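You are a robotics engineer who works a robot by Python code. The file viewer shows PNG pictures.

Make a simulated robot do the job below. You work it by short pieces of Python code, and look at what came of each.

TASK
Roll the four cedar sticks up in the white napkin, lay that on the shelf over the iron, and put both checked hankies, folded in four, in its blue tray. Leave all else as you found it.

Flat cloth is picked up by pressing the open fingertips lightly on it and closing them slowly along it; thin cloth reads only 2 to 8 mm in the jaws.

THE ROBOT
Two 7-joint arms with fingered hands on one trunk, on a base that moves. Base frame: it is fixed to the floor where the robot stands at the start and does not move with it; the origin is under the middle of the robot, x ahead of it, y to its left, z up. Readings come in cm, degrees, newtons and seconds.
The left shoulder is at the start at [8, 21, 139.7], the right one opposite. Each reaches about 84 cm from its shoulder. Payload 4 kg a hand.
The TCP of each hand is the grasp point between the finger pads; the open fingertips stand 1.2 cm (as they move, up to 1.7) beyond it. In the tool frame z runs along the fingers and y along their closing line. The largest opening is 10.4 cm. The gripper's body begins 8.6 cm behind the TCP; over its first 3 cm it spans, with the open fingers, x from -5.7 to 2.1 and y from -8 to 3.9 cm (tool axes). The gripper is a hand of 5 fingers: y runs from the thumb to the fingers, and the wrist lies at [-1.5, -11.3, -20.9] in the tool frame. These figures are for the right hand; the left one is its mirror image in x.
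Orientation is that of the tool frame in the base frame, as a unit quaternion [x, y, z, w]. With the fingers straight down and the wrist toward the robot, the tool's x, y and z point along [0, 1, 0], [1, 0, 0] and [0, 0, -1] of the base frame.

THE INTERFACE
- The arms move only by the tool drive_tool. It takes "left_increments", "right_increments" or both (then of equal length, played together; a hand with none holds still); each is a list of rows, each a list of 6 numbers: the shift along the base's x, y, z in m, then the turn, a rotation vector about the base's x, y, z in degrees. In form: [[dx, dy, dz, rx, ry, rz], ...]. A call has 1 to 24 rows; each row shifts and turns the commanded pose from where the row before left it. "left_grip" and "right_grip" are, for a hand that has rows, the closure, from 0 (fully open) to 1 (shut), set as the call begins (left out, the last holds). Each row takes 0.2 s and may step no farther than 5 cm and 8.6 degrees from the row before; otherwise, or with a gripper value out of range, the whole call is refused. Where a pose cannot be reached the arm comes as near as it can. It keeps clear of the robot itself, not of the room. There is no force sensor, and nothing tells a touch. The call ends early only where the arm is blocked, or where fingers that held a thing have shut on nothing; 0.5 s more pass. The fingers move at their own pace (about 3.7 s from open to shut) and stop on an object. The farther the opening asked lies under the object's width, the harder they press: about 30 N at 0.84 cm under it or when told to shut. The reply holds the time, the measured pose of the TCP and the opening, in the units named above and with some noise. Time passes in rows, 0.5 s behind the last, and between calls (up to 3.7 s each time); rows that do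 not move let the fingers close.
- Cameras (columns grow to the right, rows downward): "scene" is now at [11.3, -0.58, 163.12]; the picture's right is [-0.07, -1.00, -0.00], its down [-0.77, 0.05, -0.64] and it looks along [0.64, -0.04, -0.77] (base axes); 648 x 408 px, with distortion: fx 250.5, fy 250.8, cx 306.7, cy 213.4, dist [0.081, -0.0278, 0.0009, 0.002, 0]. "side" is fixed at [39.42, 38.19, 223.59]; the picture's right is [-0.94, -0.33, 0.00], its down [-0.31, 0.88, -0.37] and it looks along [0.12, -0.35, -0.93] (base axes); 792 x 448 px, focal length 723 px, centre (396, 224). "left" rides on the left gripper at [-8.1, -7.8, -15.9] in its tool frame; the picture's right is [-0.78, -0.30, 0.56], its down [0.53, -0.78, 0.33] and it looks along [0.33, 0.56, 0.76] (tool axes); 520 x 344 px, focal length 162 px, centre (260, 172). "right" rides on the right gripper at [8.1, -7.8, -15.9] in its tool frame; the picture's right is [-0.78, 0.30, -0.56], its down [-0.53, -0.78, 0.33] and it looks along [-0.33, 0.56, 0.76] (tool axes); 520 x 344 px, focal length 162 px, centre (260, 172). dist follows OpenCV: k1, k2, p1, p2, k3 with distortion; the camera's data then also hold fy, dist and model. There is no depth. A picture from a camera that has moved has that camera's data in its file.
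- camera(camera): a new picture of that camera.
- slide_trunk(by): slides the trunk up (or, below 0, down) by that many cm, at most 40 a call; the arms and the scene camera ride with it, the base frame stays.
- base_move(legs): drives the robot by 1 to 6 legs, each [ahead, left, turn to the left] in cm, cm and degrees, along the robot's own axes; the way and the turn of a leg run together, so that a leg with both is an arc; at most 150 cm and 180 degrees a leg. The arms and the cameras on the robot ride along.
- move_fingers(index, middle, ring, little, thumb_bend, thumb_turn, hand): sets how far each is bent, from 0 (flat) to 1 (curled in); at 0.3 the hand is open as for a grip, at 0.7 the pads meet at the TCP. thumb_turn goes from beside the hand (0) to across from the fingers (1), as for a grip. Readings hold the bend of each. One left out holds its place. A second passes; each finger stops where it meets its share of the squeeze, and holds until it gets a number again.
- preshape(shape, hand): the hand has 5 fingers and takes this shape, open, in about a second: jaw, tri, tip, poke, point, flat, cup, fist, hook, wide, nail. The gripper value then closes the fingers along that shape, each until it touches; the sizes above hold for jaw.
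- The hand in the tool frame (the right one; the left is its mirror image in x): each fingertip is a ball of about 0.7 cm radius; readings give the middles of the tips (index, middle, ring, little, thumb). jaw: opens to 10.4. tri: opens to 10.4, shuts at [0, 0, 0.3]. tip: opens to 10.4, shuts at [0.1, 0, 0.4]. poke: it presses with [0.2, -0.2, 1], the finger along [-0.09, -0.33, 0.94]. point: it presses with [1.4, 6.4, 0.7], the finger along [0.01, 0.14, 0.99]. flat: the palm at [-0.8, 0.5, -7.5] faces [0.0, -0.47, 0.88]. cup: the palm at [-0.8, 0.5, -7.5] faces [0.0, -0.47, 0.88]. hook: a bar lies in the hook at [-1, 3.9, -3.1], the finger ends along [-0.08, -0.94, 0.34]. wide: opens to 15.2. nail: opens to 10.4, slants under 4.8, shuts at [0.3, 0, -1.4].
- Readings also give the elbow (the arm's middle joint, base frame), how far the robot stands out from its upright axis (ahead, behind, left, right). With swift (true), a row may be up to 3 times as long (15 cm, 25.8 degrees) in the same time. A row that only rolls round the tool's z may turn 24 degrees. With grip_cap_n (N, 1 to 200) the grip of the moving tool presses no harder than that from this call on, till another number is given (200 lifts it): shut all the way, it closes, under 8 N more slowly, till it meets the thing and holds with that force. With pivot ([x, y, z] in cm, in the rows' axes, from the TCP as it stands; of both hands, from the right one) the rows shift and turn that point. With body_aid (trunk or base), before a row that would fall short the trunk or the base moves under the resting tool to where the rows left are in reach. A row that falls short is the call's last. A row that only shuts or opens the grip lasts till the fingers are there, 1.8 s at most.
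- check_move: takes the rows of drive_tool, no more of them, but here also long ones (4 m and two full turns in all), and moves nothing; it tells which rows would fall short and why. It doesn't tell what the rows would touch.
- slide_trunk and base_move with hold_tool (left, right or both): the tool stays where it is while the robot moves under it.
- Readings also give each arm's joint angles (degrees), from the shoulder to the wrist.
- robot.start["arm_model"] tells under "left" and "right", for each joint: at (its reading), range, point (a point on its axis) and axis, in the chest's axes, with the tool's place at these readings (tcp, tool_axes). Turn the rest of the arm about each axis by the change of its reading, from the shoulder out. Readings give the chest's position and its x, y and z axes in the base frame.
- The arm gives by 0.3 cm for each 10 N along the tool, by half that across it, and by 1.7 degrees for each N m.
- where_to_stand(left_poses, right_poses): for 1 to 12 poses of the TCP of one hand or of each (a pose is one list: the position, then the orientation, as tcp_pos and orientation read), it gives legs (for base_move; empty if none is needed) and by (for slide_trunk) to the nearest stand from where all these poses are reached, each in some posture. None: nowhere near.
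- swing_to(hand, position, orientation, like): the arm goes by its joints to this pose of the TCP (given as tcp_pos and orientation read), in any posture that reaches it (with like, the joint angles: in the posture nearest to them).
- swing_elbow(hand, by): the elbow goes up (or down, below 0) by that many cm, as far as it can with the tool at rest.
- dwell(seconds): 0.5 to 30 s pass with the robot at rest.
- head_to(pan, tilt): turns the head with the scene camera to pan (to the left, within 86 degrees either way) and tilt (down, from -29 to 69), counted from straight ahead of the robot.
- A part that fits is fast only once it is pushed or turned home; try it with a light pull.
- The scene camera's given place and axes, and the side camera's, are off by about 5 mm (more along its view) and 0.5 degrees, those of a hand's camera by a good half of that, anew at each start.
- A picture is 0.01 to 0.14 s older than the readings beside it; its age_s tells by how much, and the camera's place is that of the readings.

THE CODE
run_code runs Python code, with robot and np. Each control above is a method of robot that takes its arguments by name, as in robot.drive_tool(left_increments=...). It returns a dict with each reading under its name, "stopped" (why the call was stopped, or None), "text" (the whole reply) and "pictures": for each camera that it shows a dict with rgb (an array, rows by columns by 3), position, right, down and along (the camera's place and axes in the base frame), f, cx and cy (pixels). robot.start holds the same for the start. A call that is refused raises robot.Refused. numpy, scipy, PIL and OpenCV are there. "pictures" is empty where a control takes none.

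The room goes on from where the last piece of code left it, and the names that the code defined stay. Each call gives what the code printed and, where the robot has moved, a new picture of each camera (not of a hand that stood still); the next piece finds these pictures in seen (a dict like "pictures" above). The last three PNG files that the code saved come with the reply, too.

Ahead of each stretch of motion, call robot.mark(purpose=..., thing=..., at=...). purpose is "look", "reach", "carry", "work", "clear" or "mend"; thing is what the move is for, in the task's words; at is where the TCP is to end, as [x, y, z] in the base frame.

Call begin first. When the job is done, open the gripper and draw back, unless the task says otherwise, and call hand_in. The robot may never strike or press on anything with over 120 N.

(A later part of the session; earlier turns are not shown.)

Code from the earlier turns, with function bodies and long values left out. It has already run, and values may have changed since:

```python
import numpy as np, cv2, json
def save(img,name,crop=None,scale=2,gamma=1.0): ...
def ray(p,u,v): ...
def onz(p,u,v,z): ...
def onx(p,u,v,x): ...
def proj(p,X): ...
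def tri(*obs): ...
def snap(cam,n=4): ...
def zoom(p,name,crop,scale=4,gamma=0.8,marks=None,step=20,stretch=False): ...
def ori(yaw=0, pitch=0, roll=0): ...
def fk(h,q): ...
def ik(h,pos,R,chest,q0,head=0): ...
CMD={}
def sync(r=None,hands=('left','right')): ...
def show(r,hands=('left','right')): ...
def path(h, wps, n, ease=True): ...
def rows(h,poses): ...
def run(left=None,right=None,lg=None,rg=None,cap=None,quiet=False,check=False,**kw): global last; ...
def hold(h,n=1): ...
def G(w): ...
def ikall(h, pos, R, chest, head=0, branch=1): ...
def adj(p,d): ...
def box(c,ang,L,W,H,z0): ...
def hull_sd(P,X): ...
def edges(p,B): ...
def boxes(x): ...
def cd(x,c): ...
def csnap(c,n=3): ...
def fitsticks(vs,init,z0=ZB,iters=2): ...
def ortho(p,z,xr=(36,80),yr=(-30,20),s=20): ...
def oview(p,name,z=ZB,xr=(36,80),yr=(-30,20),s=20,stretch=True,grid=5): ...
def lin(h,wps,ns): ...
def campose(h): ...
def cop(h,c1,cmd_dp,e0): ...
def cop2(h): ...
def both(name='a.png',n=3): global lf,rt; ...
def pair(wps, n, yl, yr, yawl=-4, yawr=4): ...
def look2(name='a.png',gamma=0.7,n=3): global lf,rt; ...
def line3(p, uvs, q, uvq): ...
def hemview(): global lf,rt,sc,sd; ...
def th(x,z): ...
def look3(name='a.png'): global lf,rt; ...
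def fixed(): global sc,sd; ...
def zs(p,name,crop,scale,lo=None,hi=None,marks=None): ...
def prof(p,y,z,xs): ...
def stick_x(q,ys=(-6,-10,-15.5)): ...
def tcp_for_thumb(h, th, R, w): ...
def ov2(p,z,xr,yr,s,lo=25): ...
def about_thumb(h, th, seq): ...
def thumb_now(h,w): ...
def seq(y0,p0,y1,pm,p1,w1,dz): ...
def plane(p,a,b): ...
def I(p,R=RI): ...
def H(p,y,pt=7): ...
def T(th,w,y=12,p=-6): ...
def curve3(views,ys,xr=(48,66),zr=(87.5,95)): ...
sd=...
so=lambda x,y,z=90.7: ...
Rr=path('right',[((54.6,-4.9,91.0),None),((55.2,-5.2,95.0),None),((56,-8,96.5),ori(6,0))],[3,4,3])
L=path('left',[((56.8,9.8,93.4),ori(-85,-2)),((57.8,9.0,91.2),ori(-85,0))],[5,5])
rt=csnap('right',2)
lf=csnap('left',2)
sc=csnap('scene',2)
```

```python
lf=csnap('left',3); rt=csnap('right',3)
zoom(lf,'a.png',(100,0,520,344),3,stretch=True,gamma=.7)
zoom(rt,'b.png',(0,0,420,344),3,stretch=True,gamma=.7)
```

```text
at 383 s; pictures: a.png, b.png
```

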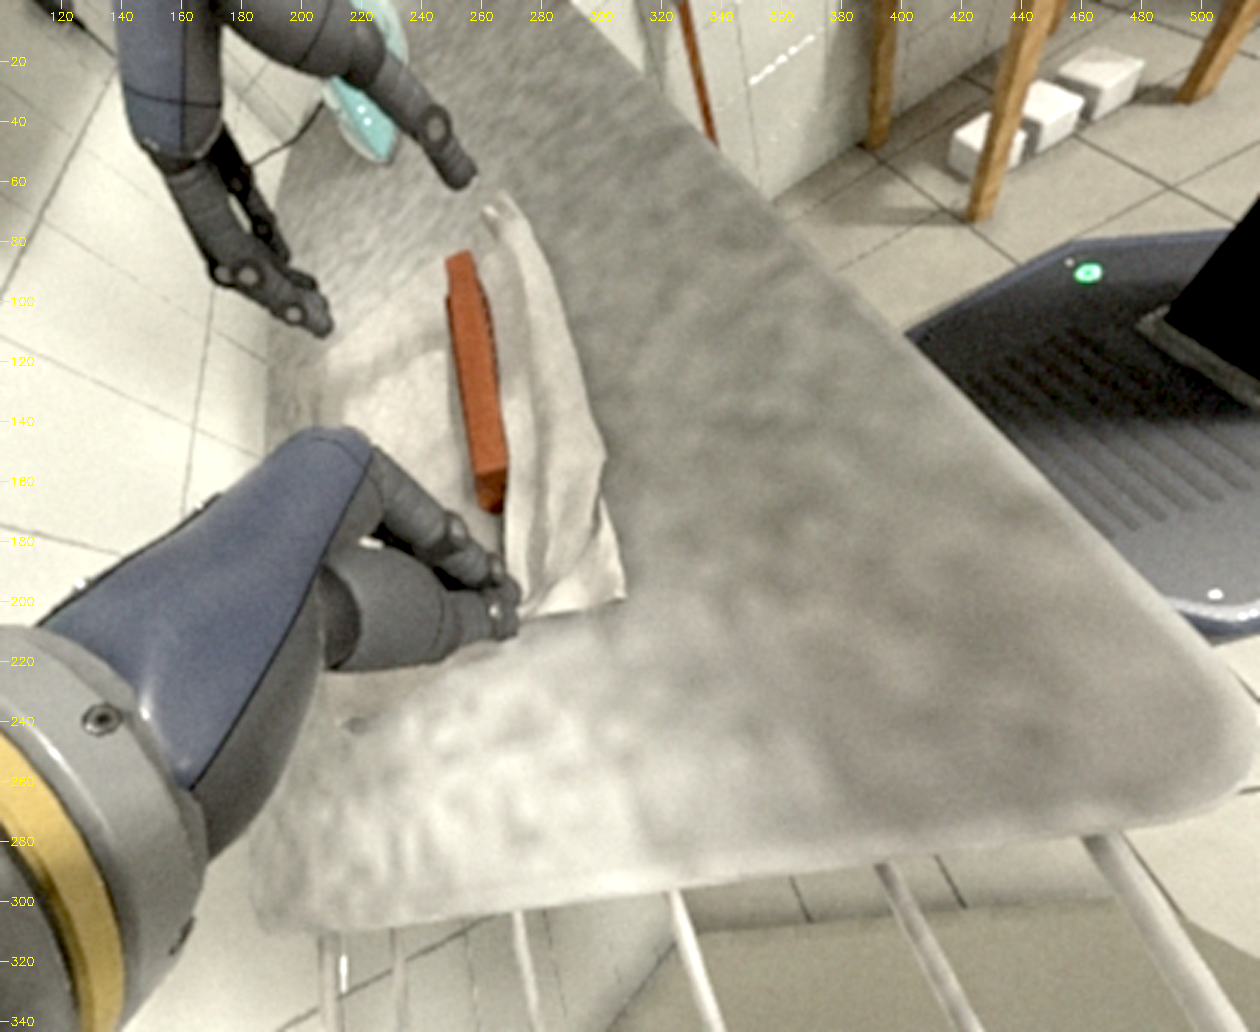

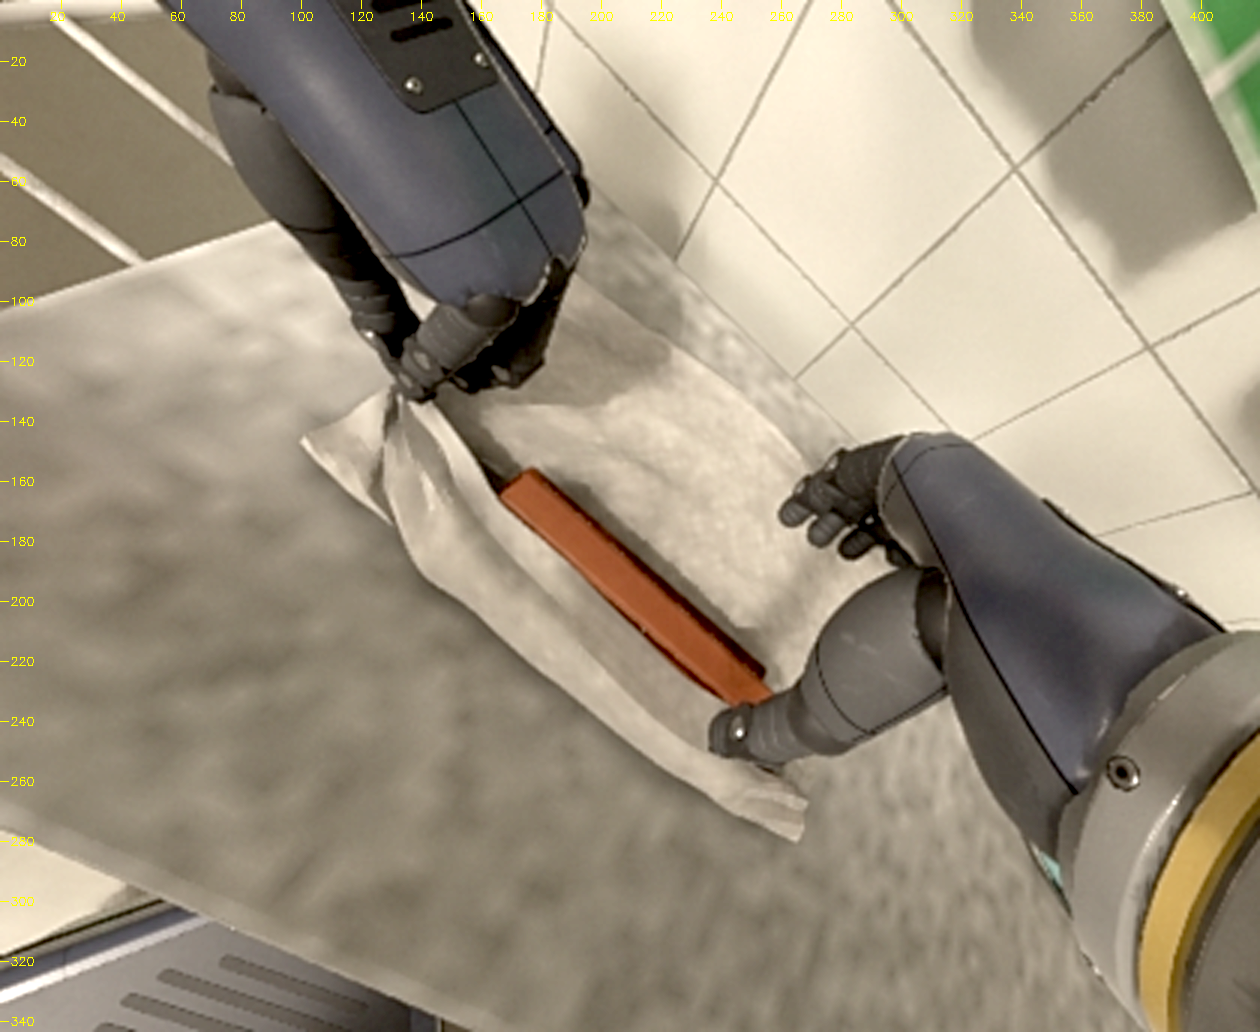

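```python
robot.mark(purpose='clear',thing='white napkin',at=[58.5,9,95])
L=hold('left',2)
CM=CMD['left']
L=lin('left',[((57.8,9,91.0),None),((58.0,9,91.3),None)],[2,2])
r=run(left=L,lg=G(3.8),cap=20,quiet=True)
robot.mark(purpose='reach',thing='far edge of the white napkin',at=[67.8,7,92.5])
L=path('left',[((59.5,9,95.5),ori(-70,0)),((65,8,96),ori(-25,0)),((67.7,7,93),ori(0,0))],[4,6,5])
Rr=path('right',[((63,-13,96.5),ori(3,1)),((69.6,-15.5,93),ori(0,2))],[7,8])
c=run(left=L,right=Rr,check=True)
if 'every row' in c['text']:
    r=run(left=L,right=Rr,lg=G(3.8),rg=G(3.8))
    both('a.png'); fixed()
```

```text
left rows 15 max step 1.45 7.5
right rows 15 max step 1.39 0.45
every row is in reach
left fingertips at the last pose, as now bent (base frame): [[70.1, 6.4, 92.6], [70.1, 8.1, 92.6], [70.2, 9.8, 93.0], [70.4, 11.3, 94.3], [64.8, 7.0, 92.7]]
right fingertips at the last pose, as now bent (base frame): [[74.2, -14.8, 92.7], [74.2, -16.5, 92.7], [74.2, -18.1, 93.1], [74.2, -19.7, 94.6], [64.7, -15.4, 92.5]]
t 388.2 stopped None
left [67.64, 7.0, 92.96] err [-0.06  0.   -0.04] [-0.2  0.1  0. ] w 3.94 bend [0.55, 0.56, 0.55, 0.55, 0.54, 1.0]
   tips [[-0.58, 2.64, 0.44], [1.1, 2.59, 0.41], [2.83, 2.68, 0.07], [4.28, 2.94, -1.37], [0.03, -2.67, 0.34]] q [28.8, 63.5, -77.2, 70.4, 36.3, -63.5, 43.6] elb [33.5, 28.4, 112.0]
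right [69.45, -15.48, 92.96] err [-0.15  0.02 -0.04] [-0.3  0.1  0.3] w 3.81 bend [0.56, 0.55, 0.55, 0.55, 0.55, 1.0]
   tips [[0.62, 2.6, 0.4], [-1.03, 2.57, 0.42], [-2.7, 2.67, -0.08], [-4.34, 2.8, -1.19], [-0.02, -2.57, 0.24]] q [16.1, 87.4, -113.4, 63.3, -120.7, 45.7, -112.0] elb [39.2, -38.2, 125.2]
at 388 s; pictures: scene, right, left, side, a.png, b.png, c.png
```

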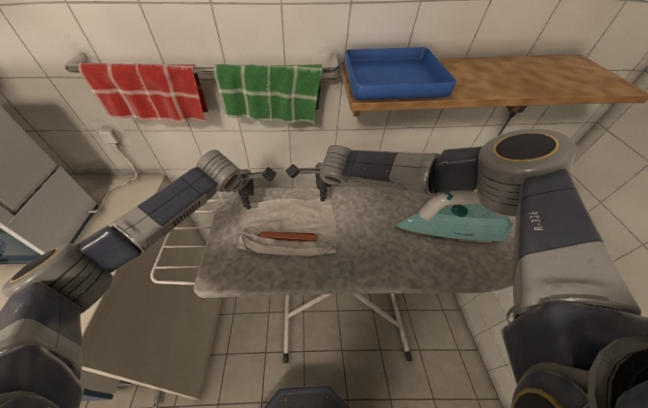

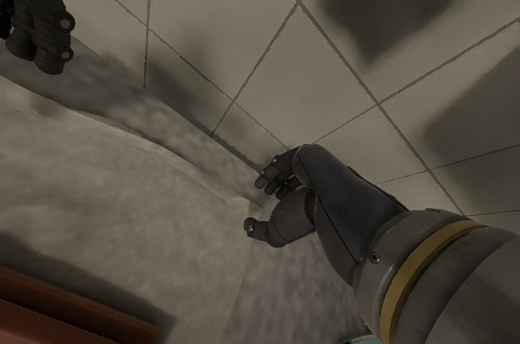

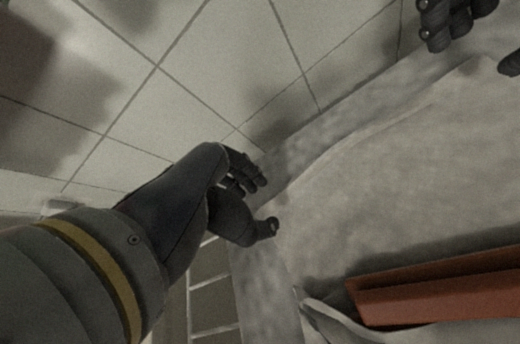

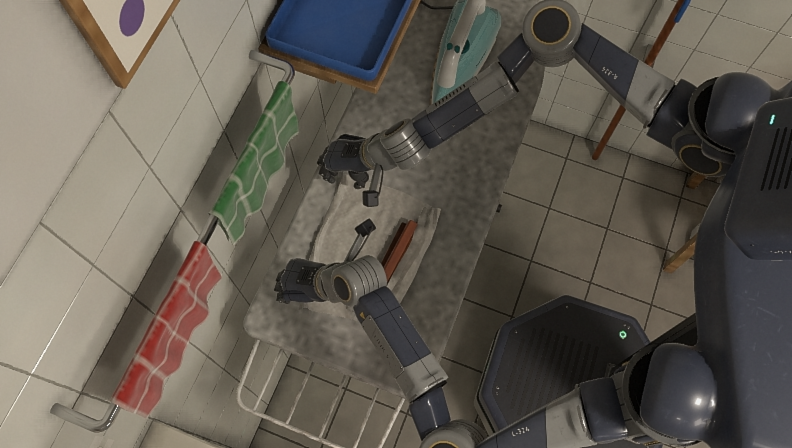

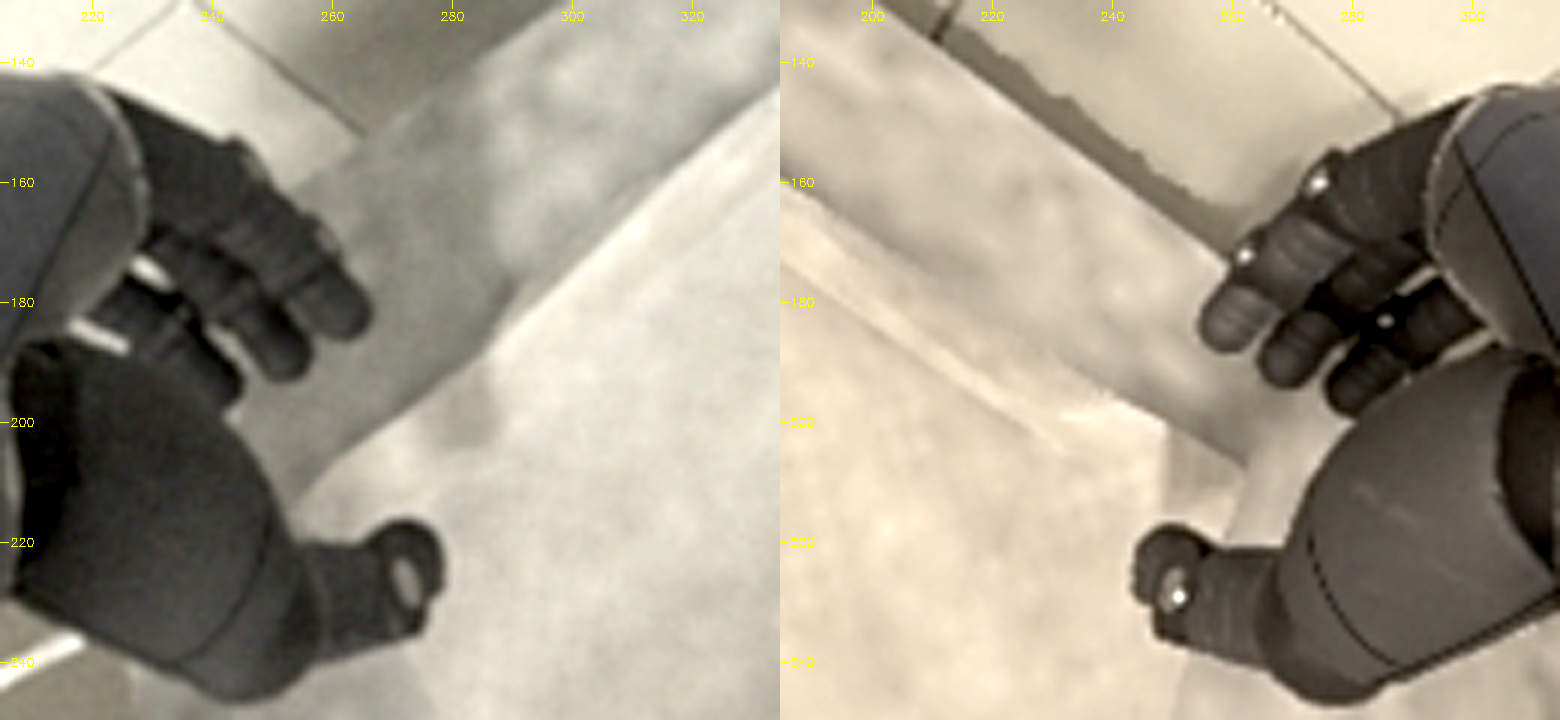

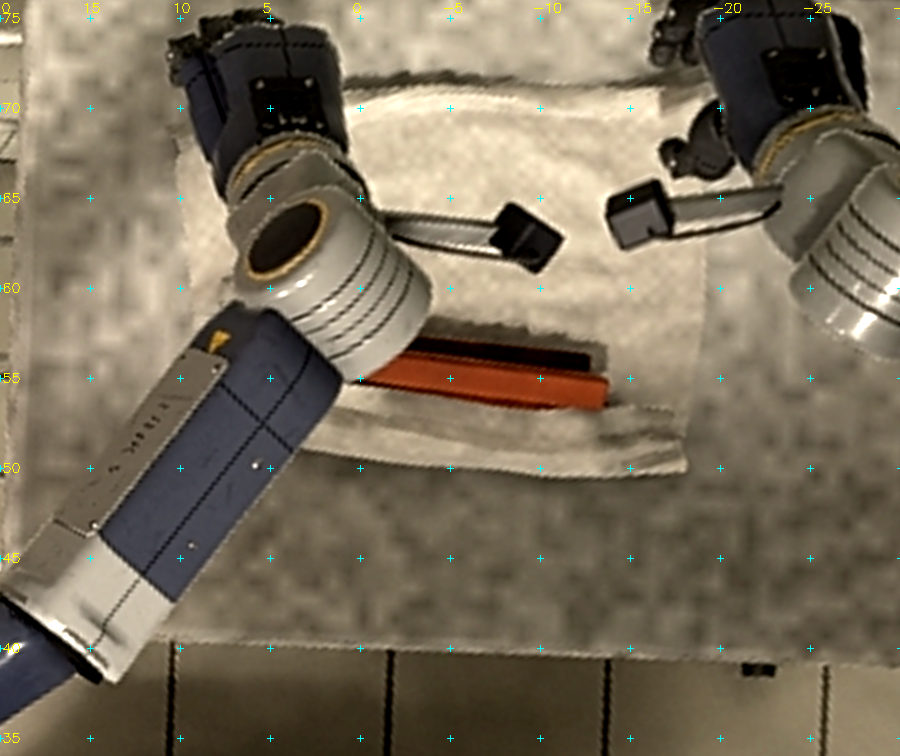

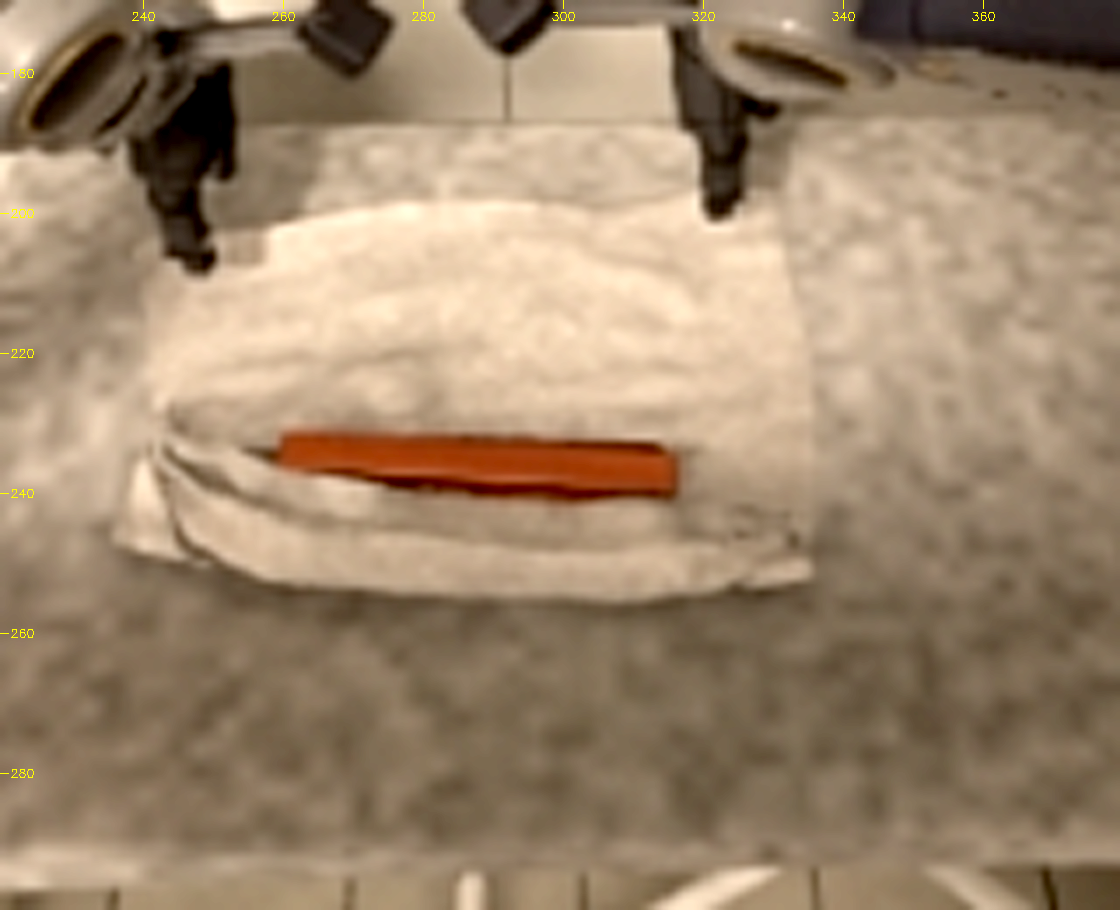

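```python
zoom(lf,'a.png',(230,30,520,250),5,stretch=True,gamma=1.0)
zoom(rt,'b.png',(0,30,290,250),5,stretch=True,gamma=1.0)
for uv in [(254,213),(263,205),(275,197),(288,186),(300,175),(320,157)]: print('L',uv,onz(lf,*uv,88.3).round(1),onz(lf,*uv,89.3).round(1))
for uv in [(262,207),(249,201),(235,194),(220,185),(200,172)]: print('R',uv,onz(rt,*uv,88.3).round(1),onz(rt,*uv,89.3).round(1))
```

```text
L (254, 213) [68.9 11.4 88.3] [68.4 10.8 89.3]
L (263, 205) [69.2  9.5 88.3] [68.8  9.  89.3]
L (275, 197) [69.4  7.2 88.3] [68.9  6.8 89.3]
L (288, 186) [69.8  4.7 88.3] [69.3  4.4 89.3]
L (300, 175) [70.3  2.4 88.3] [69.7  2.3 89.3]
L (320, 157) [71.  -1.1 88.3] [70.4 -1.1 89.3]
R (262, 207) [ 71.5 -18.9  88.3] [ 71.  -18.3  89.3]
R (249, 201) [ 71.2 -16.4  88.3] [ 70.7 -16.   89.3]
R (235, 194) [ 71.  -14.   88.3] [ 70.5 -13.7  89.3]
R (220, 185) [ 71.  -11.5  88.3] [ 70.5 -11.3  89.3]
R (200, 172) [71.1 -8.3 88.3] [70.6 -8.3 89.3]
at 388 s; pictures: a.png, b.png
```

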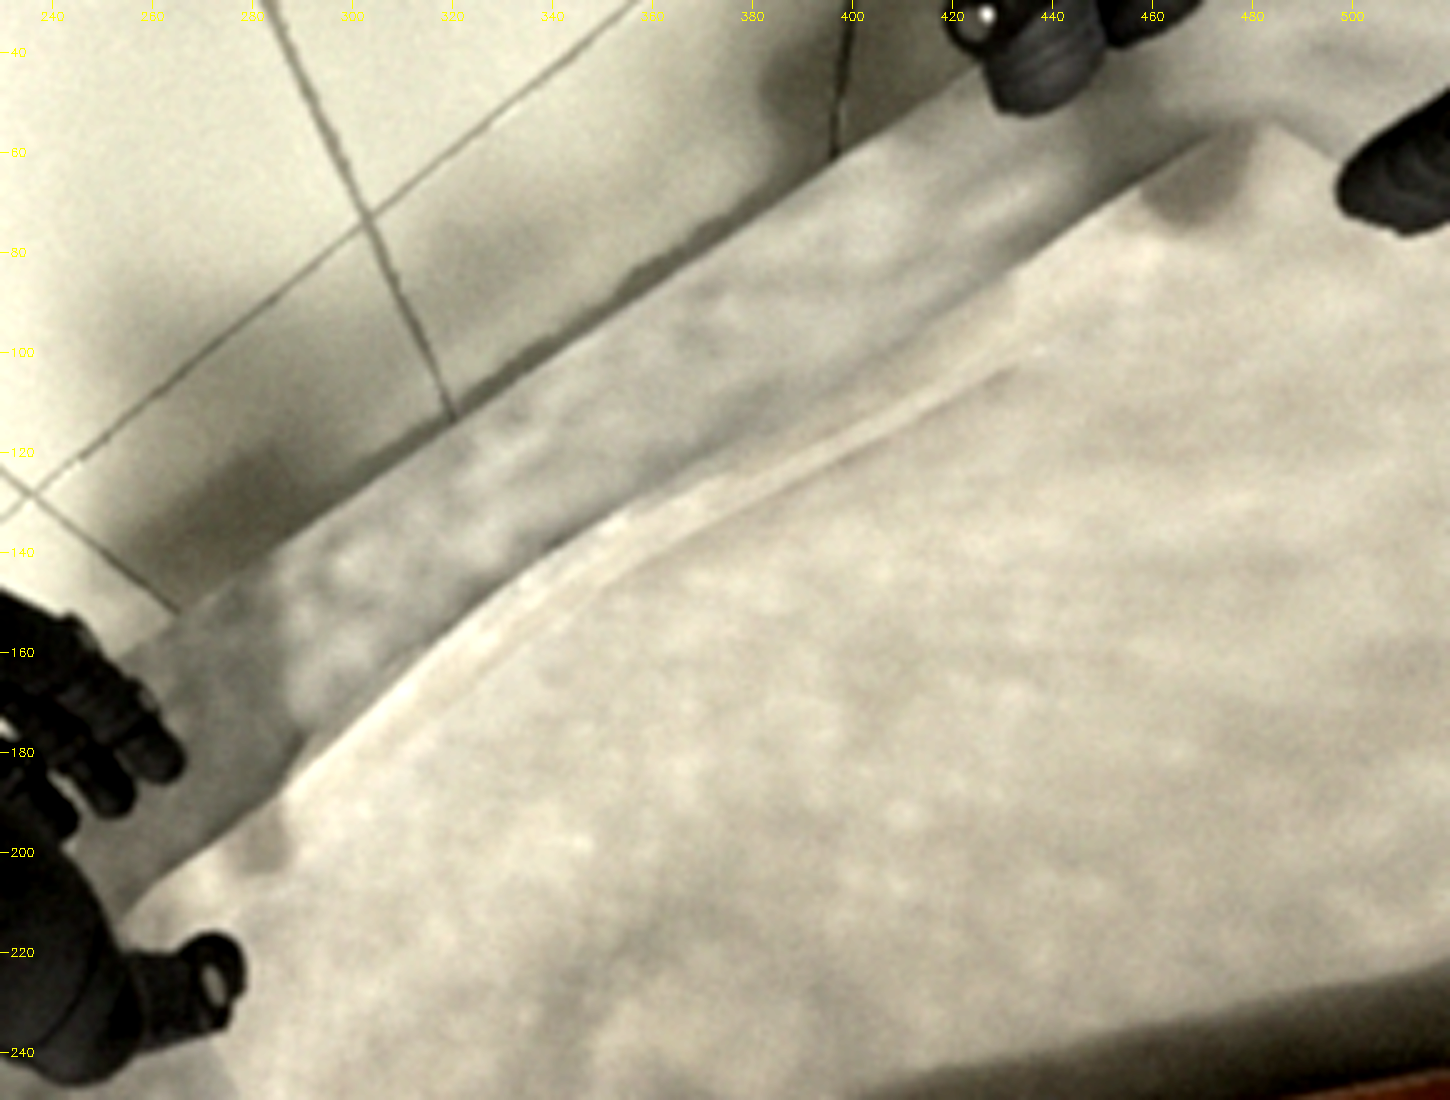

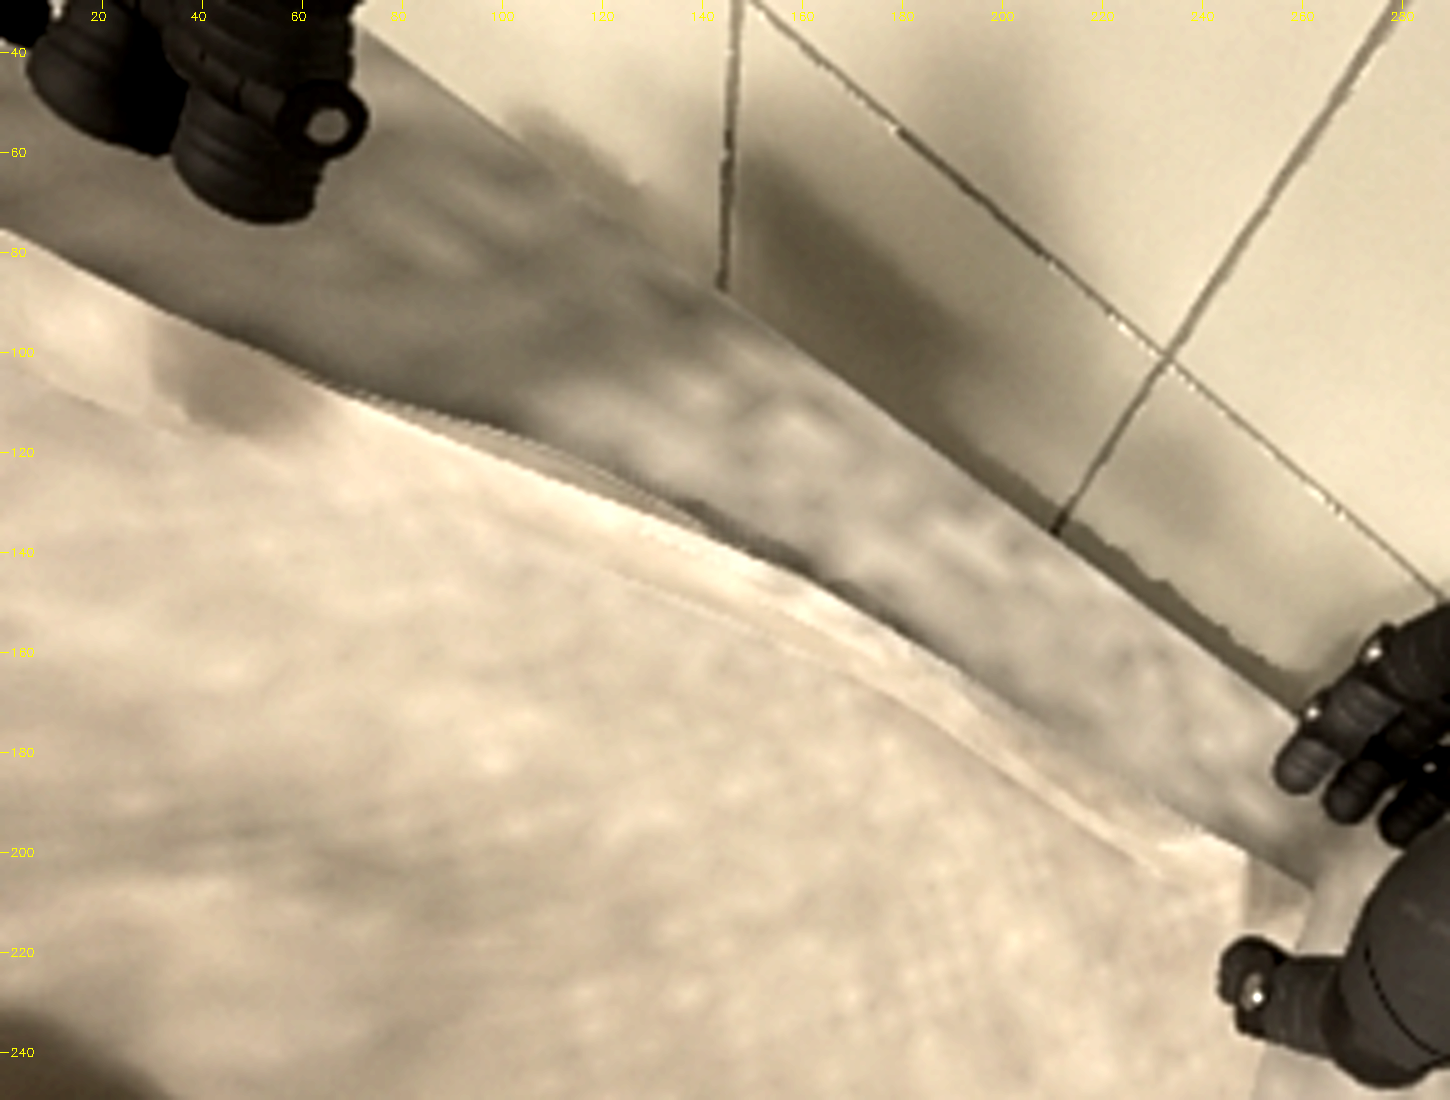

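```python
robot.mark(purpose='reach',thing='far edge of the white napkin',at=[67.7,7,88.9])
L=lin('left',[((67.7,7,89.6),ori(3,1)),((67.7,7,88.87),None)],[4,2])
Rr=lin('right',[((69.7,-15.2,89.6),ori(0,2)),((69.7,-15.2,88.87),None)],[4,2])
r=run(left=L,right=Rr)
r=run(left=hold('left',8),right=hold('right',8),lg=1,rg=1,cap=20)
robot.mark(purpose='work',thing='white napkin',at=[66,7,93])
L=path('left',[((67.3,7,90.5),None),((66,7,93),ori(0,0))],[3,3])
Rr=path('right',[((69.3,-15.2,90.5),None),((68,-15.2,93.3),ori(0,1))],[3,3])
r=run(left=L,right=Rr)
both('a.png'); fixed()
```

```text
t 389.8 stopped None
left [67.6, 6.97, 89.17] err [-0.1  -0.03  0.3 ] [-0.3 -0.1  0.1] w 3.94 bend [0.55, 0.56, 0.55, 0.55, 0.54, 1.0]
   tips [[-0.58, 2.64, 0.44], [1.1, 2.59, 0.41], [2.83, 2.68, 0.07], [4.28, 2.94, -1.37], [0.03, -2.57, 0.23]] q [27.9, 59.8, -79.5, 67.6, 30.5, -59.5, 49.3] elb [32.9, 27.7, 110.3]
right [69.52, -15.09, 89.2] err [-0.18  0.11  0.33] [-0.2 -0.   0.3] w 3.81 bend [0.56, 0.55, 0.55, 0.55, 0.55, 1.0]
   tips [[0.62, 2.6, 0.4], [-1.03, 2.57, 0.42], [-2.7, 2.67, -0.08], [-4.34, 2.8, -1.19], [-0.02, -2.57, 0.24]] q [13.8, 82.9, -115.3, 58.6, -123.7, 42.5, -110.3] elb [39.4, -37.0, 122.8]
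t 393.5 stopped None
left [67.57, 6.88, 89.31] err [-0.13 -0.12  0.44] [-0.3 -0.3 -0. ] w 0.0 bend [0.7, 0.71, 0.72, 0.72, 0.7, 1.0]
   tips [[-0.65, 0.2, 0.38], [1.28, 0.14, 0.49], [2.72, -0.07, 0.08], [4.21, 0.26, -1.16], [0.11, -0.87, 0.52]] q [27.8, 59.9, -79.5, 67.6, 30.5, -59.6, 49.3] elb [32.9, 27.6, 110.3]
right [69.59, -15.05, 89.32] err [-0.11  0.15  0.45] [-0.2 -0.2  0.3] w 0.0 bend [0.7, 0.71, 0.72, 0.72, 0.7, 1.0]
   tips [[0.72, 0.17, 0.44], [-0.91, 0.2, 0.42], [-2.76, -0.02, -0.02], [-4.35, 0.1, -1.16], [0.05, -0.87, 0.22]] q [13.6, 82.9, -115.2, 58.4, -123.7, 42.4, -110.5] elb [39.4, -36.9, 122.8]
t 395.3 stopped None
left [65.91, 6.99, 92.97] err [-0.09 -0.01 -0.03] [-0.2  0.   0.2] w 0.0 bend [0.7, 0.71, 0.72, 0.72, 0.7, 1.0]
   tips [[-0.65, 0.2, 0.38], [1.2, 0.25, 0.48], [2.72, -0.07, 0.08], [4.21, 0.26, -1.16], [0.01, -0.76, 0.45]] q [31.3, 62.0, -77.9, 75.4, 34.4, -65.6, 45.4] elb [32.5, 29.2, 111.2]
right [67.92, -15.12, 93.29] err [-0.08  0.08 -0.01] [ 0.1 -0.2  0.3] w 0.0 bend [0.7, 0.71, 0.72, 0.72, 0.7, 1.0]
   tips [[0.72, 0.17, 0.44], [-1.04, 0.21, 0.28], [-2.76, -0.02, -0.02], [-4.35, 0.1, -1.16], [0.05, -0.87, 0.22]] q [17.3, 88.6, -113.5, 67.4, -121.0, 47.2, -109.7] elb [38.9, -38.8, 125.8]
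at 401 s; pictures: scene, right, left, side, a.png, b.png, c.png
```

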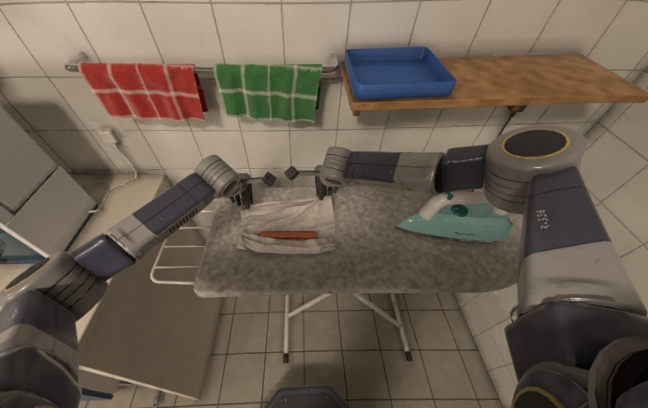

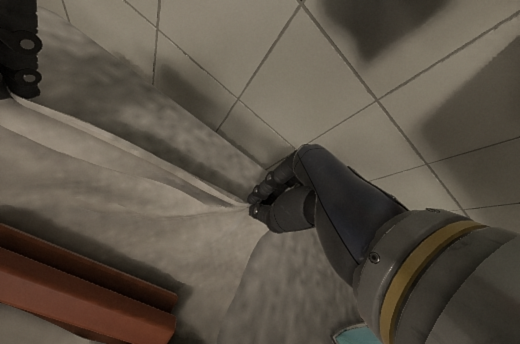

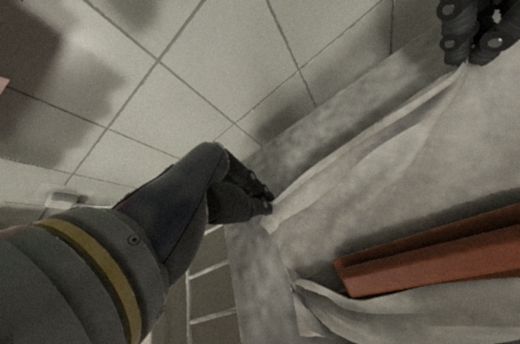

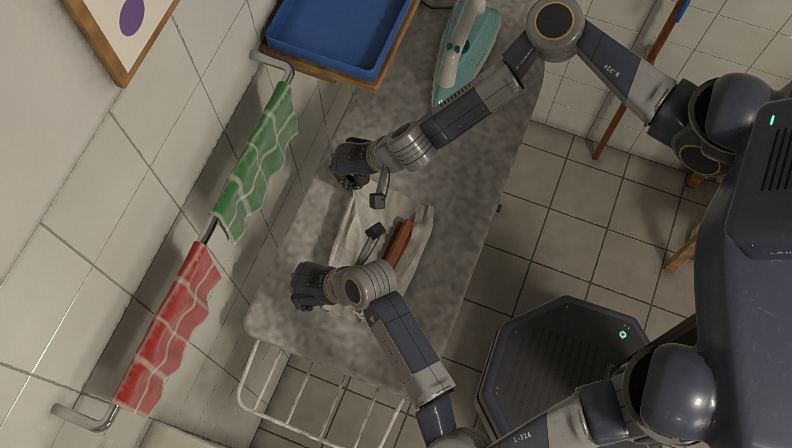

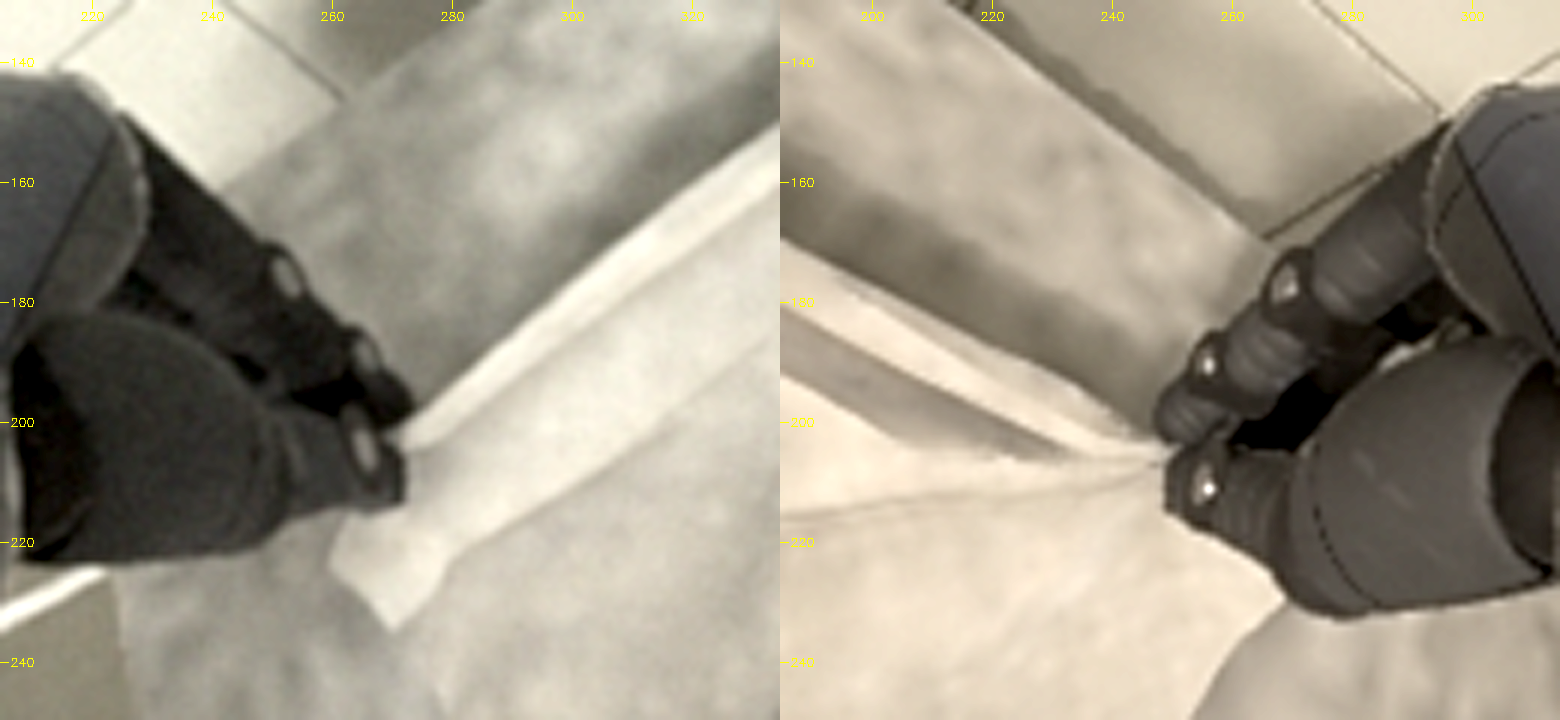

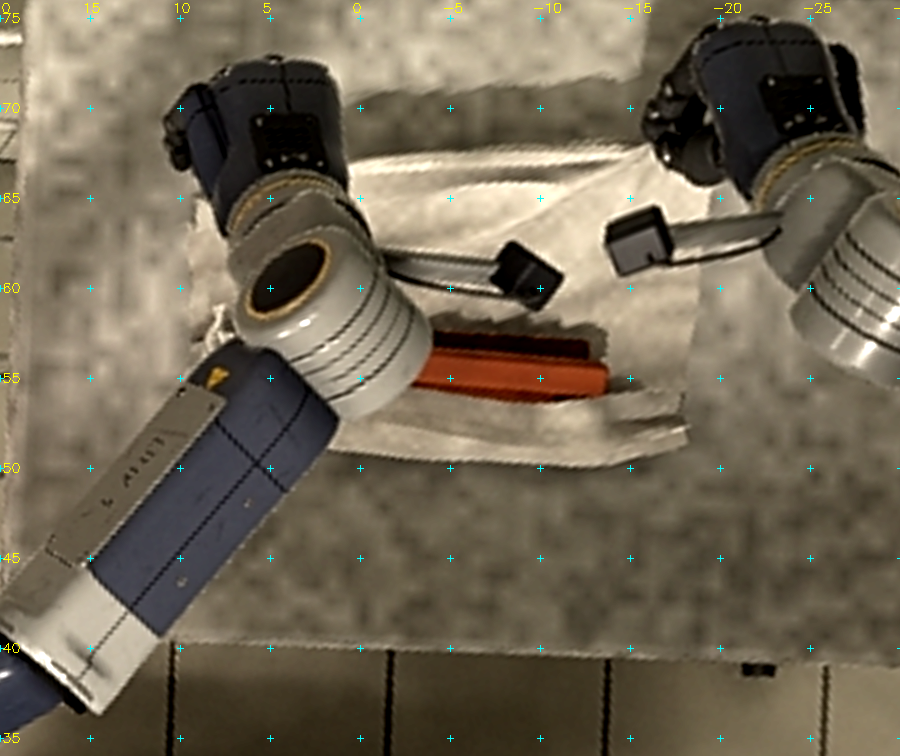

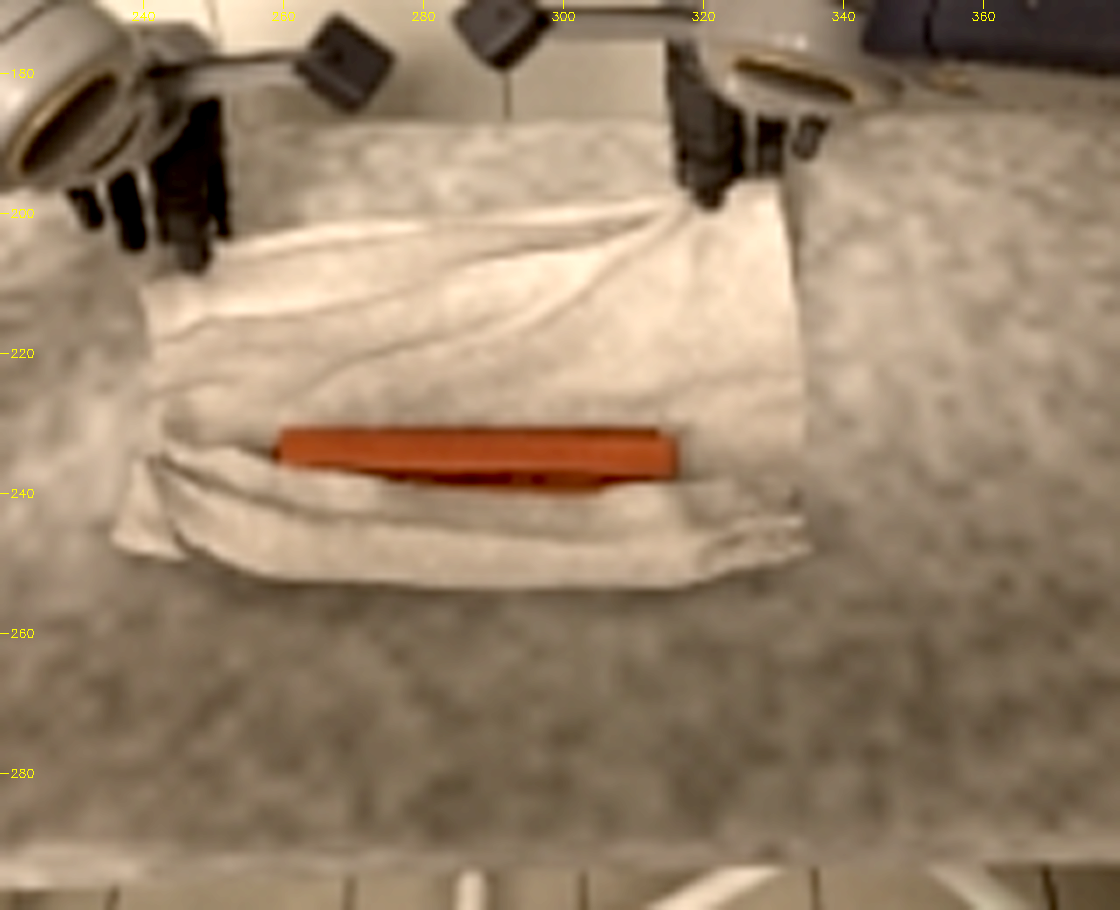

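```python
robot.mark(purpose='work',thing='white napkin',at=[45.5,-14.3,90.2])
L=path('left',[((62.5,7.0,96.8),None),((57.2,7.2,98.2),None),((52.6,7.4,96.2),None),((50.3,7.5,92.8),None)],[4,5,5,5])
Rr=path('right',[((63,-15.2,98.8),ori(0,0)),((55.8,-14.9,101),None),((49.6,-14.5,98),None),((46.5,-14.3,93.3),None)],[4,5,5,5])
c=run(left=L,right=Rr,check=True)
if 'every row' in c['text']:
    r=run(left=L,right=Rr)
    look2('a.png'); fixed()
```

```text
left rows 19 max step 1.46 0.0
right rows 19 max step 2.11 0.25
every row is in reach
left fingertips at the last pose, as now bent (base frame): [[50.3, 6.8, 92.4], [50.3, 8.7, 92.3], [50.1, 10.3, 92.7], [50.3, 11.7, 94.0], [49.4, 7.7, 92.3]]
right fingertips at the last pose, as now bent (base frame): [[46.6, -13.5, 92.9], [46.6, -15.3, 93.0], [46.4, -16.9, 93.3], [46.5, -18.5, 94.5], [45.5, -14.2, 93.0]]
t 405.8 stopped None
left [50.22, 7.44, 92.78] err [-0.08 -0.06 -0.02] [-0.2 -0.1  0. ] w 0.0 bend [0.7, 0.7, 0.72, 0.72, 0.7, 1.0]
   tips [[-0.69, 0.22, 0.38], [1.21, 0.29, 0.64], [2.72, -0.07, 0.08], [4.21, 0.26, -1.16], [0.19, -0.7, 0.44]] q [53.5, 52.8, -94.5, 111.5, 22.7, -78.5, 57.2] elb [23.7, 34.4, 107.7]
right [46.35, -14.18, 93.33] err [-0.15  0.12  0.03] [0.2 0.  0.2] w 0.0 bend [0.7, 0.71, 0.72, 0.72, 0.7, 1.0]
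   tips [[0.72, 0.17, 0.44], [-1.04, 0.21, 0.28], [-2.76, -0.02, -0.02], [-4.35, 0.1, -1.16], [0.05, -0.87, 0.22]] q [25.6, 91.9, -119.1, 114.4, -141.3, 68.9, -72.3] elb [37.1, -42.6, 127.7]
at 412 s; pictures: scene, right, left, side, a.png, b.png, c.png
```

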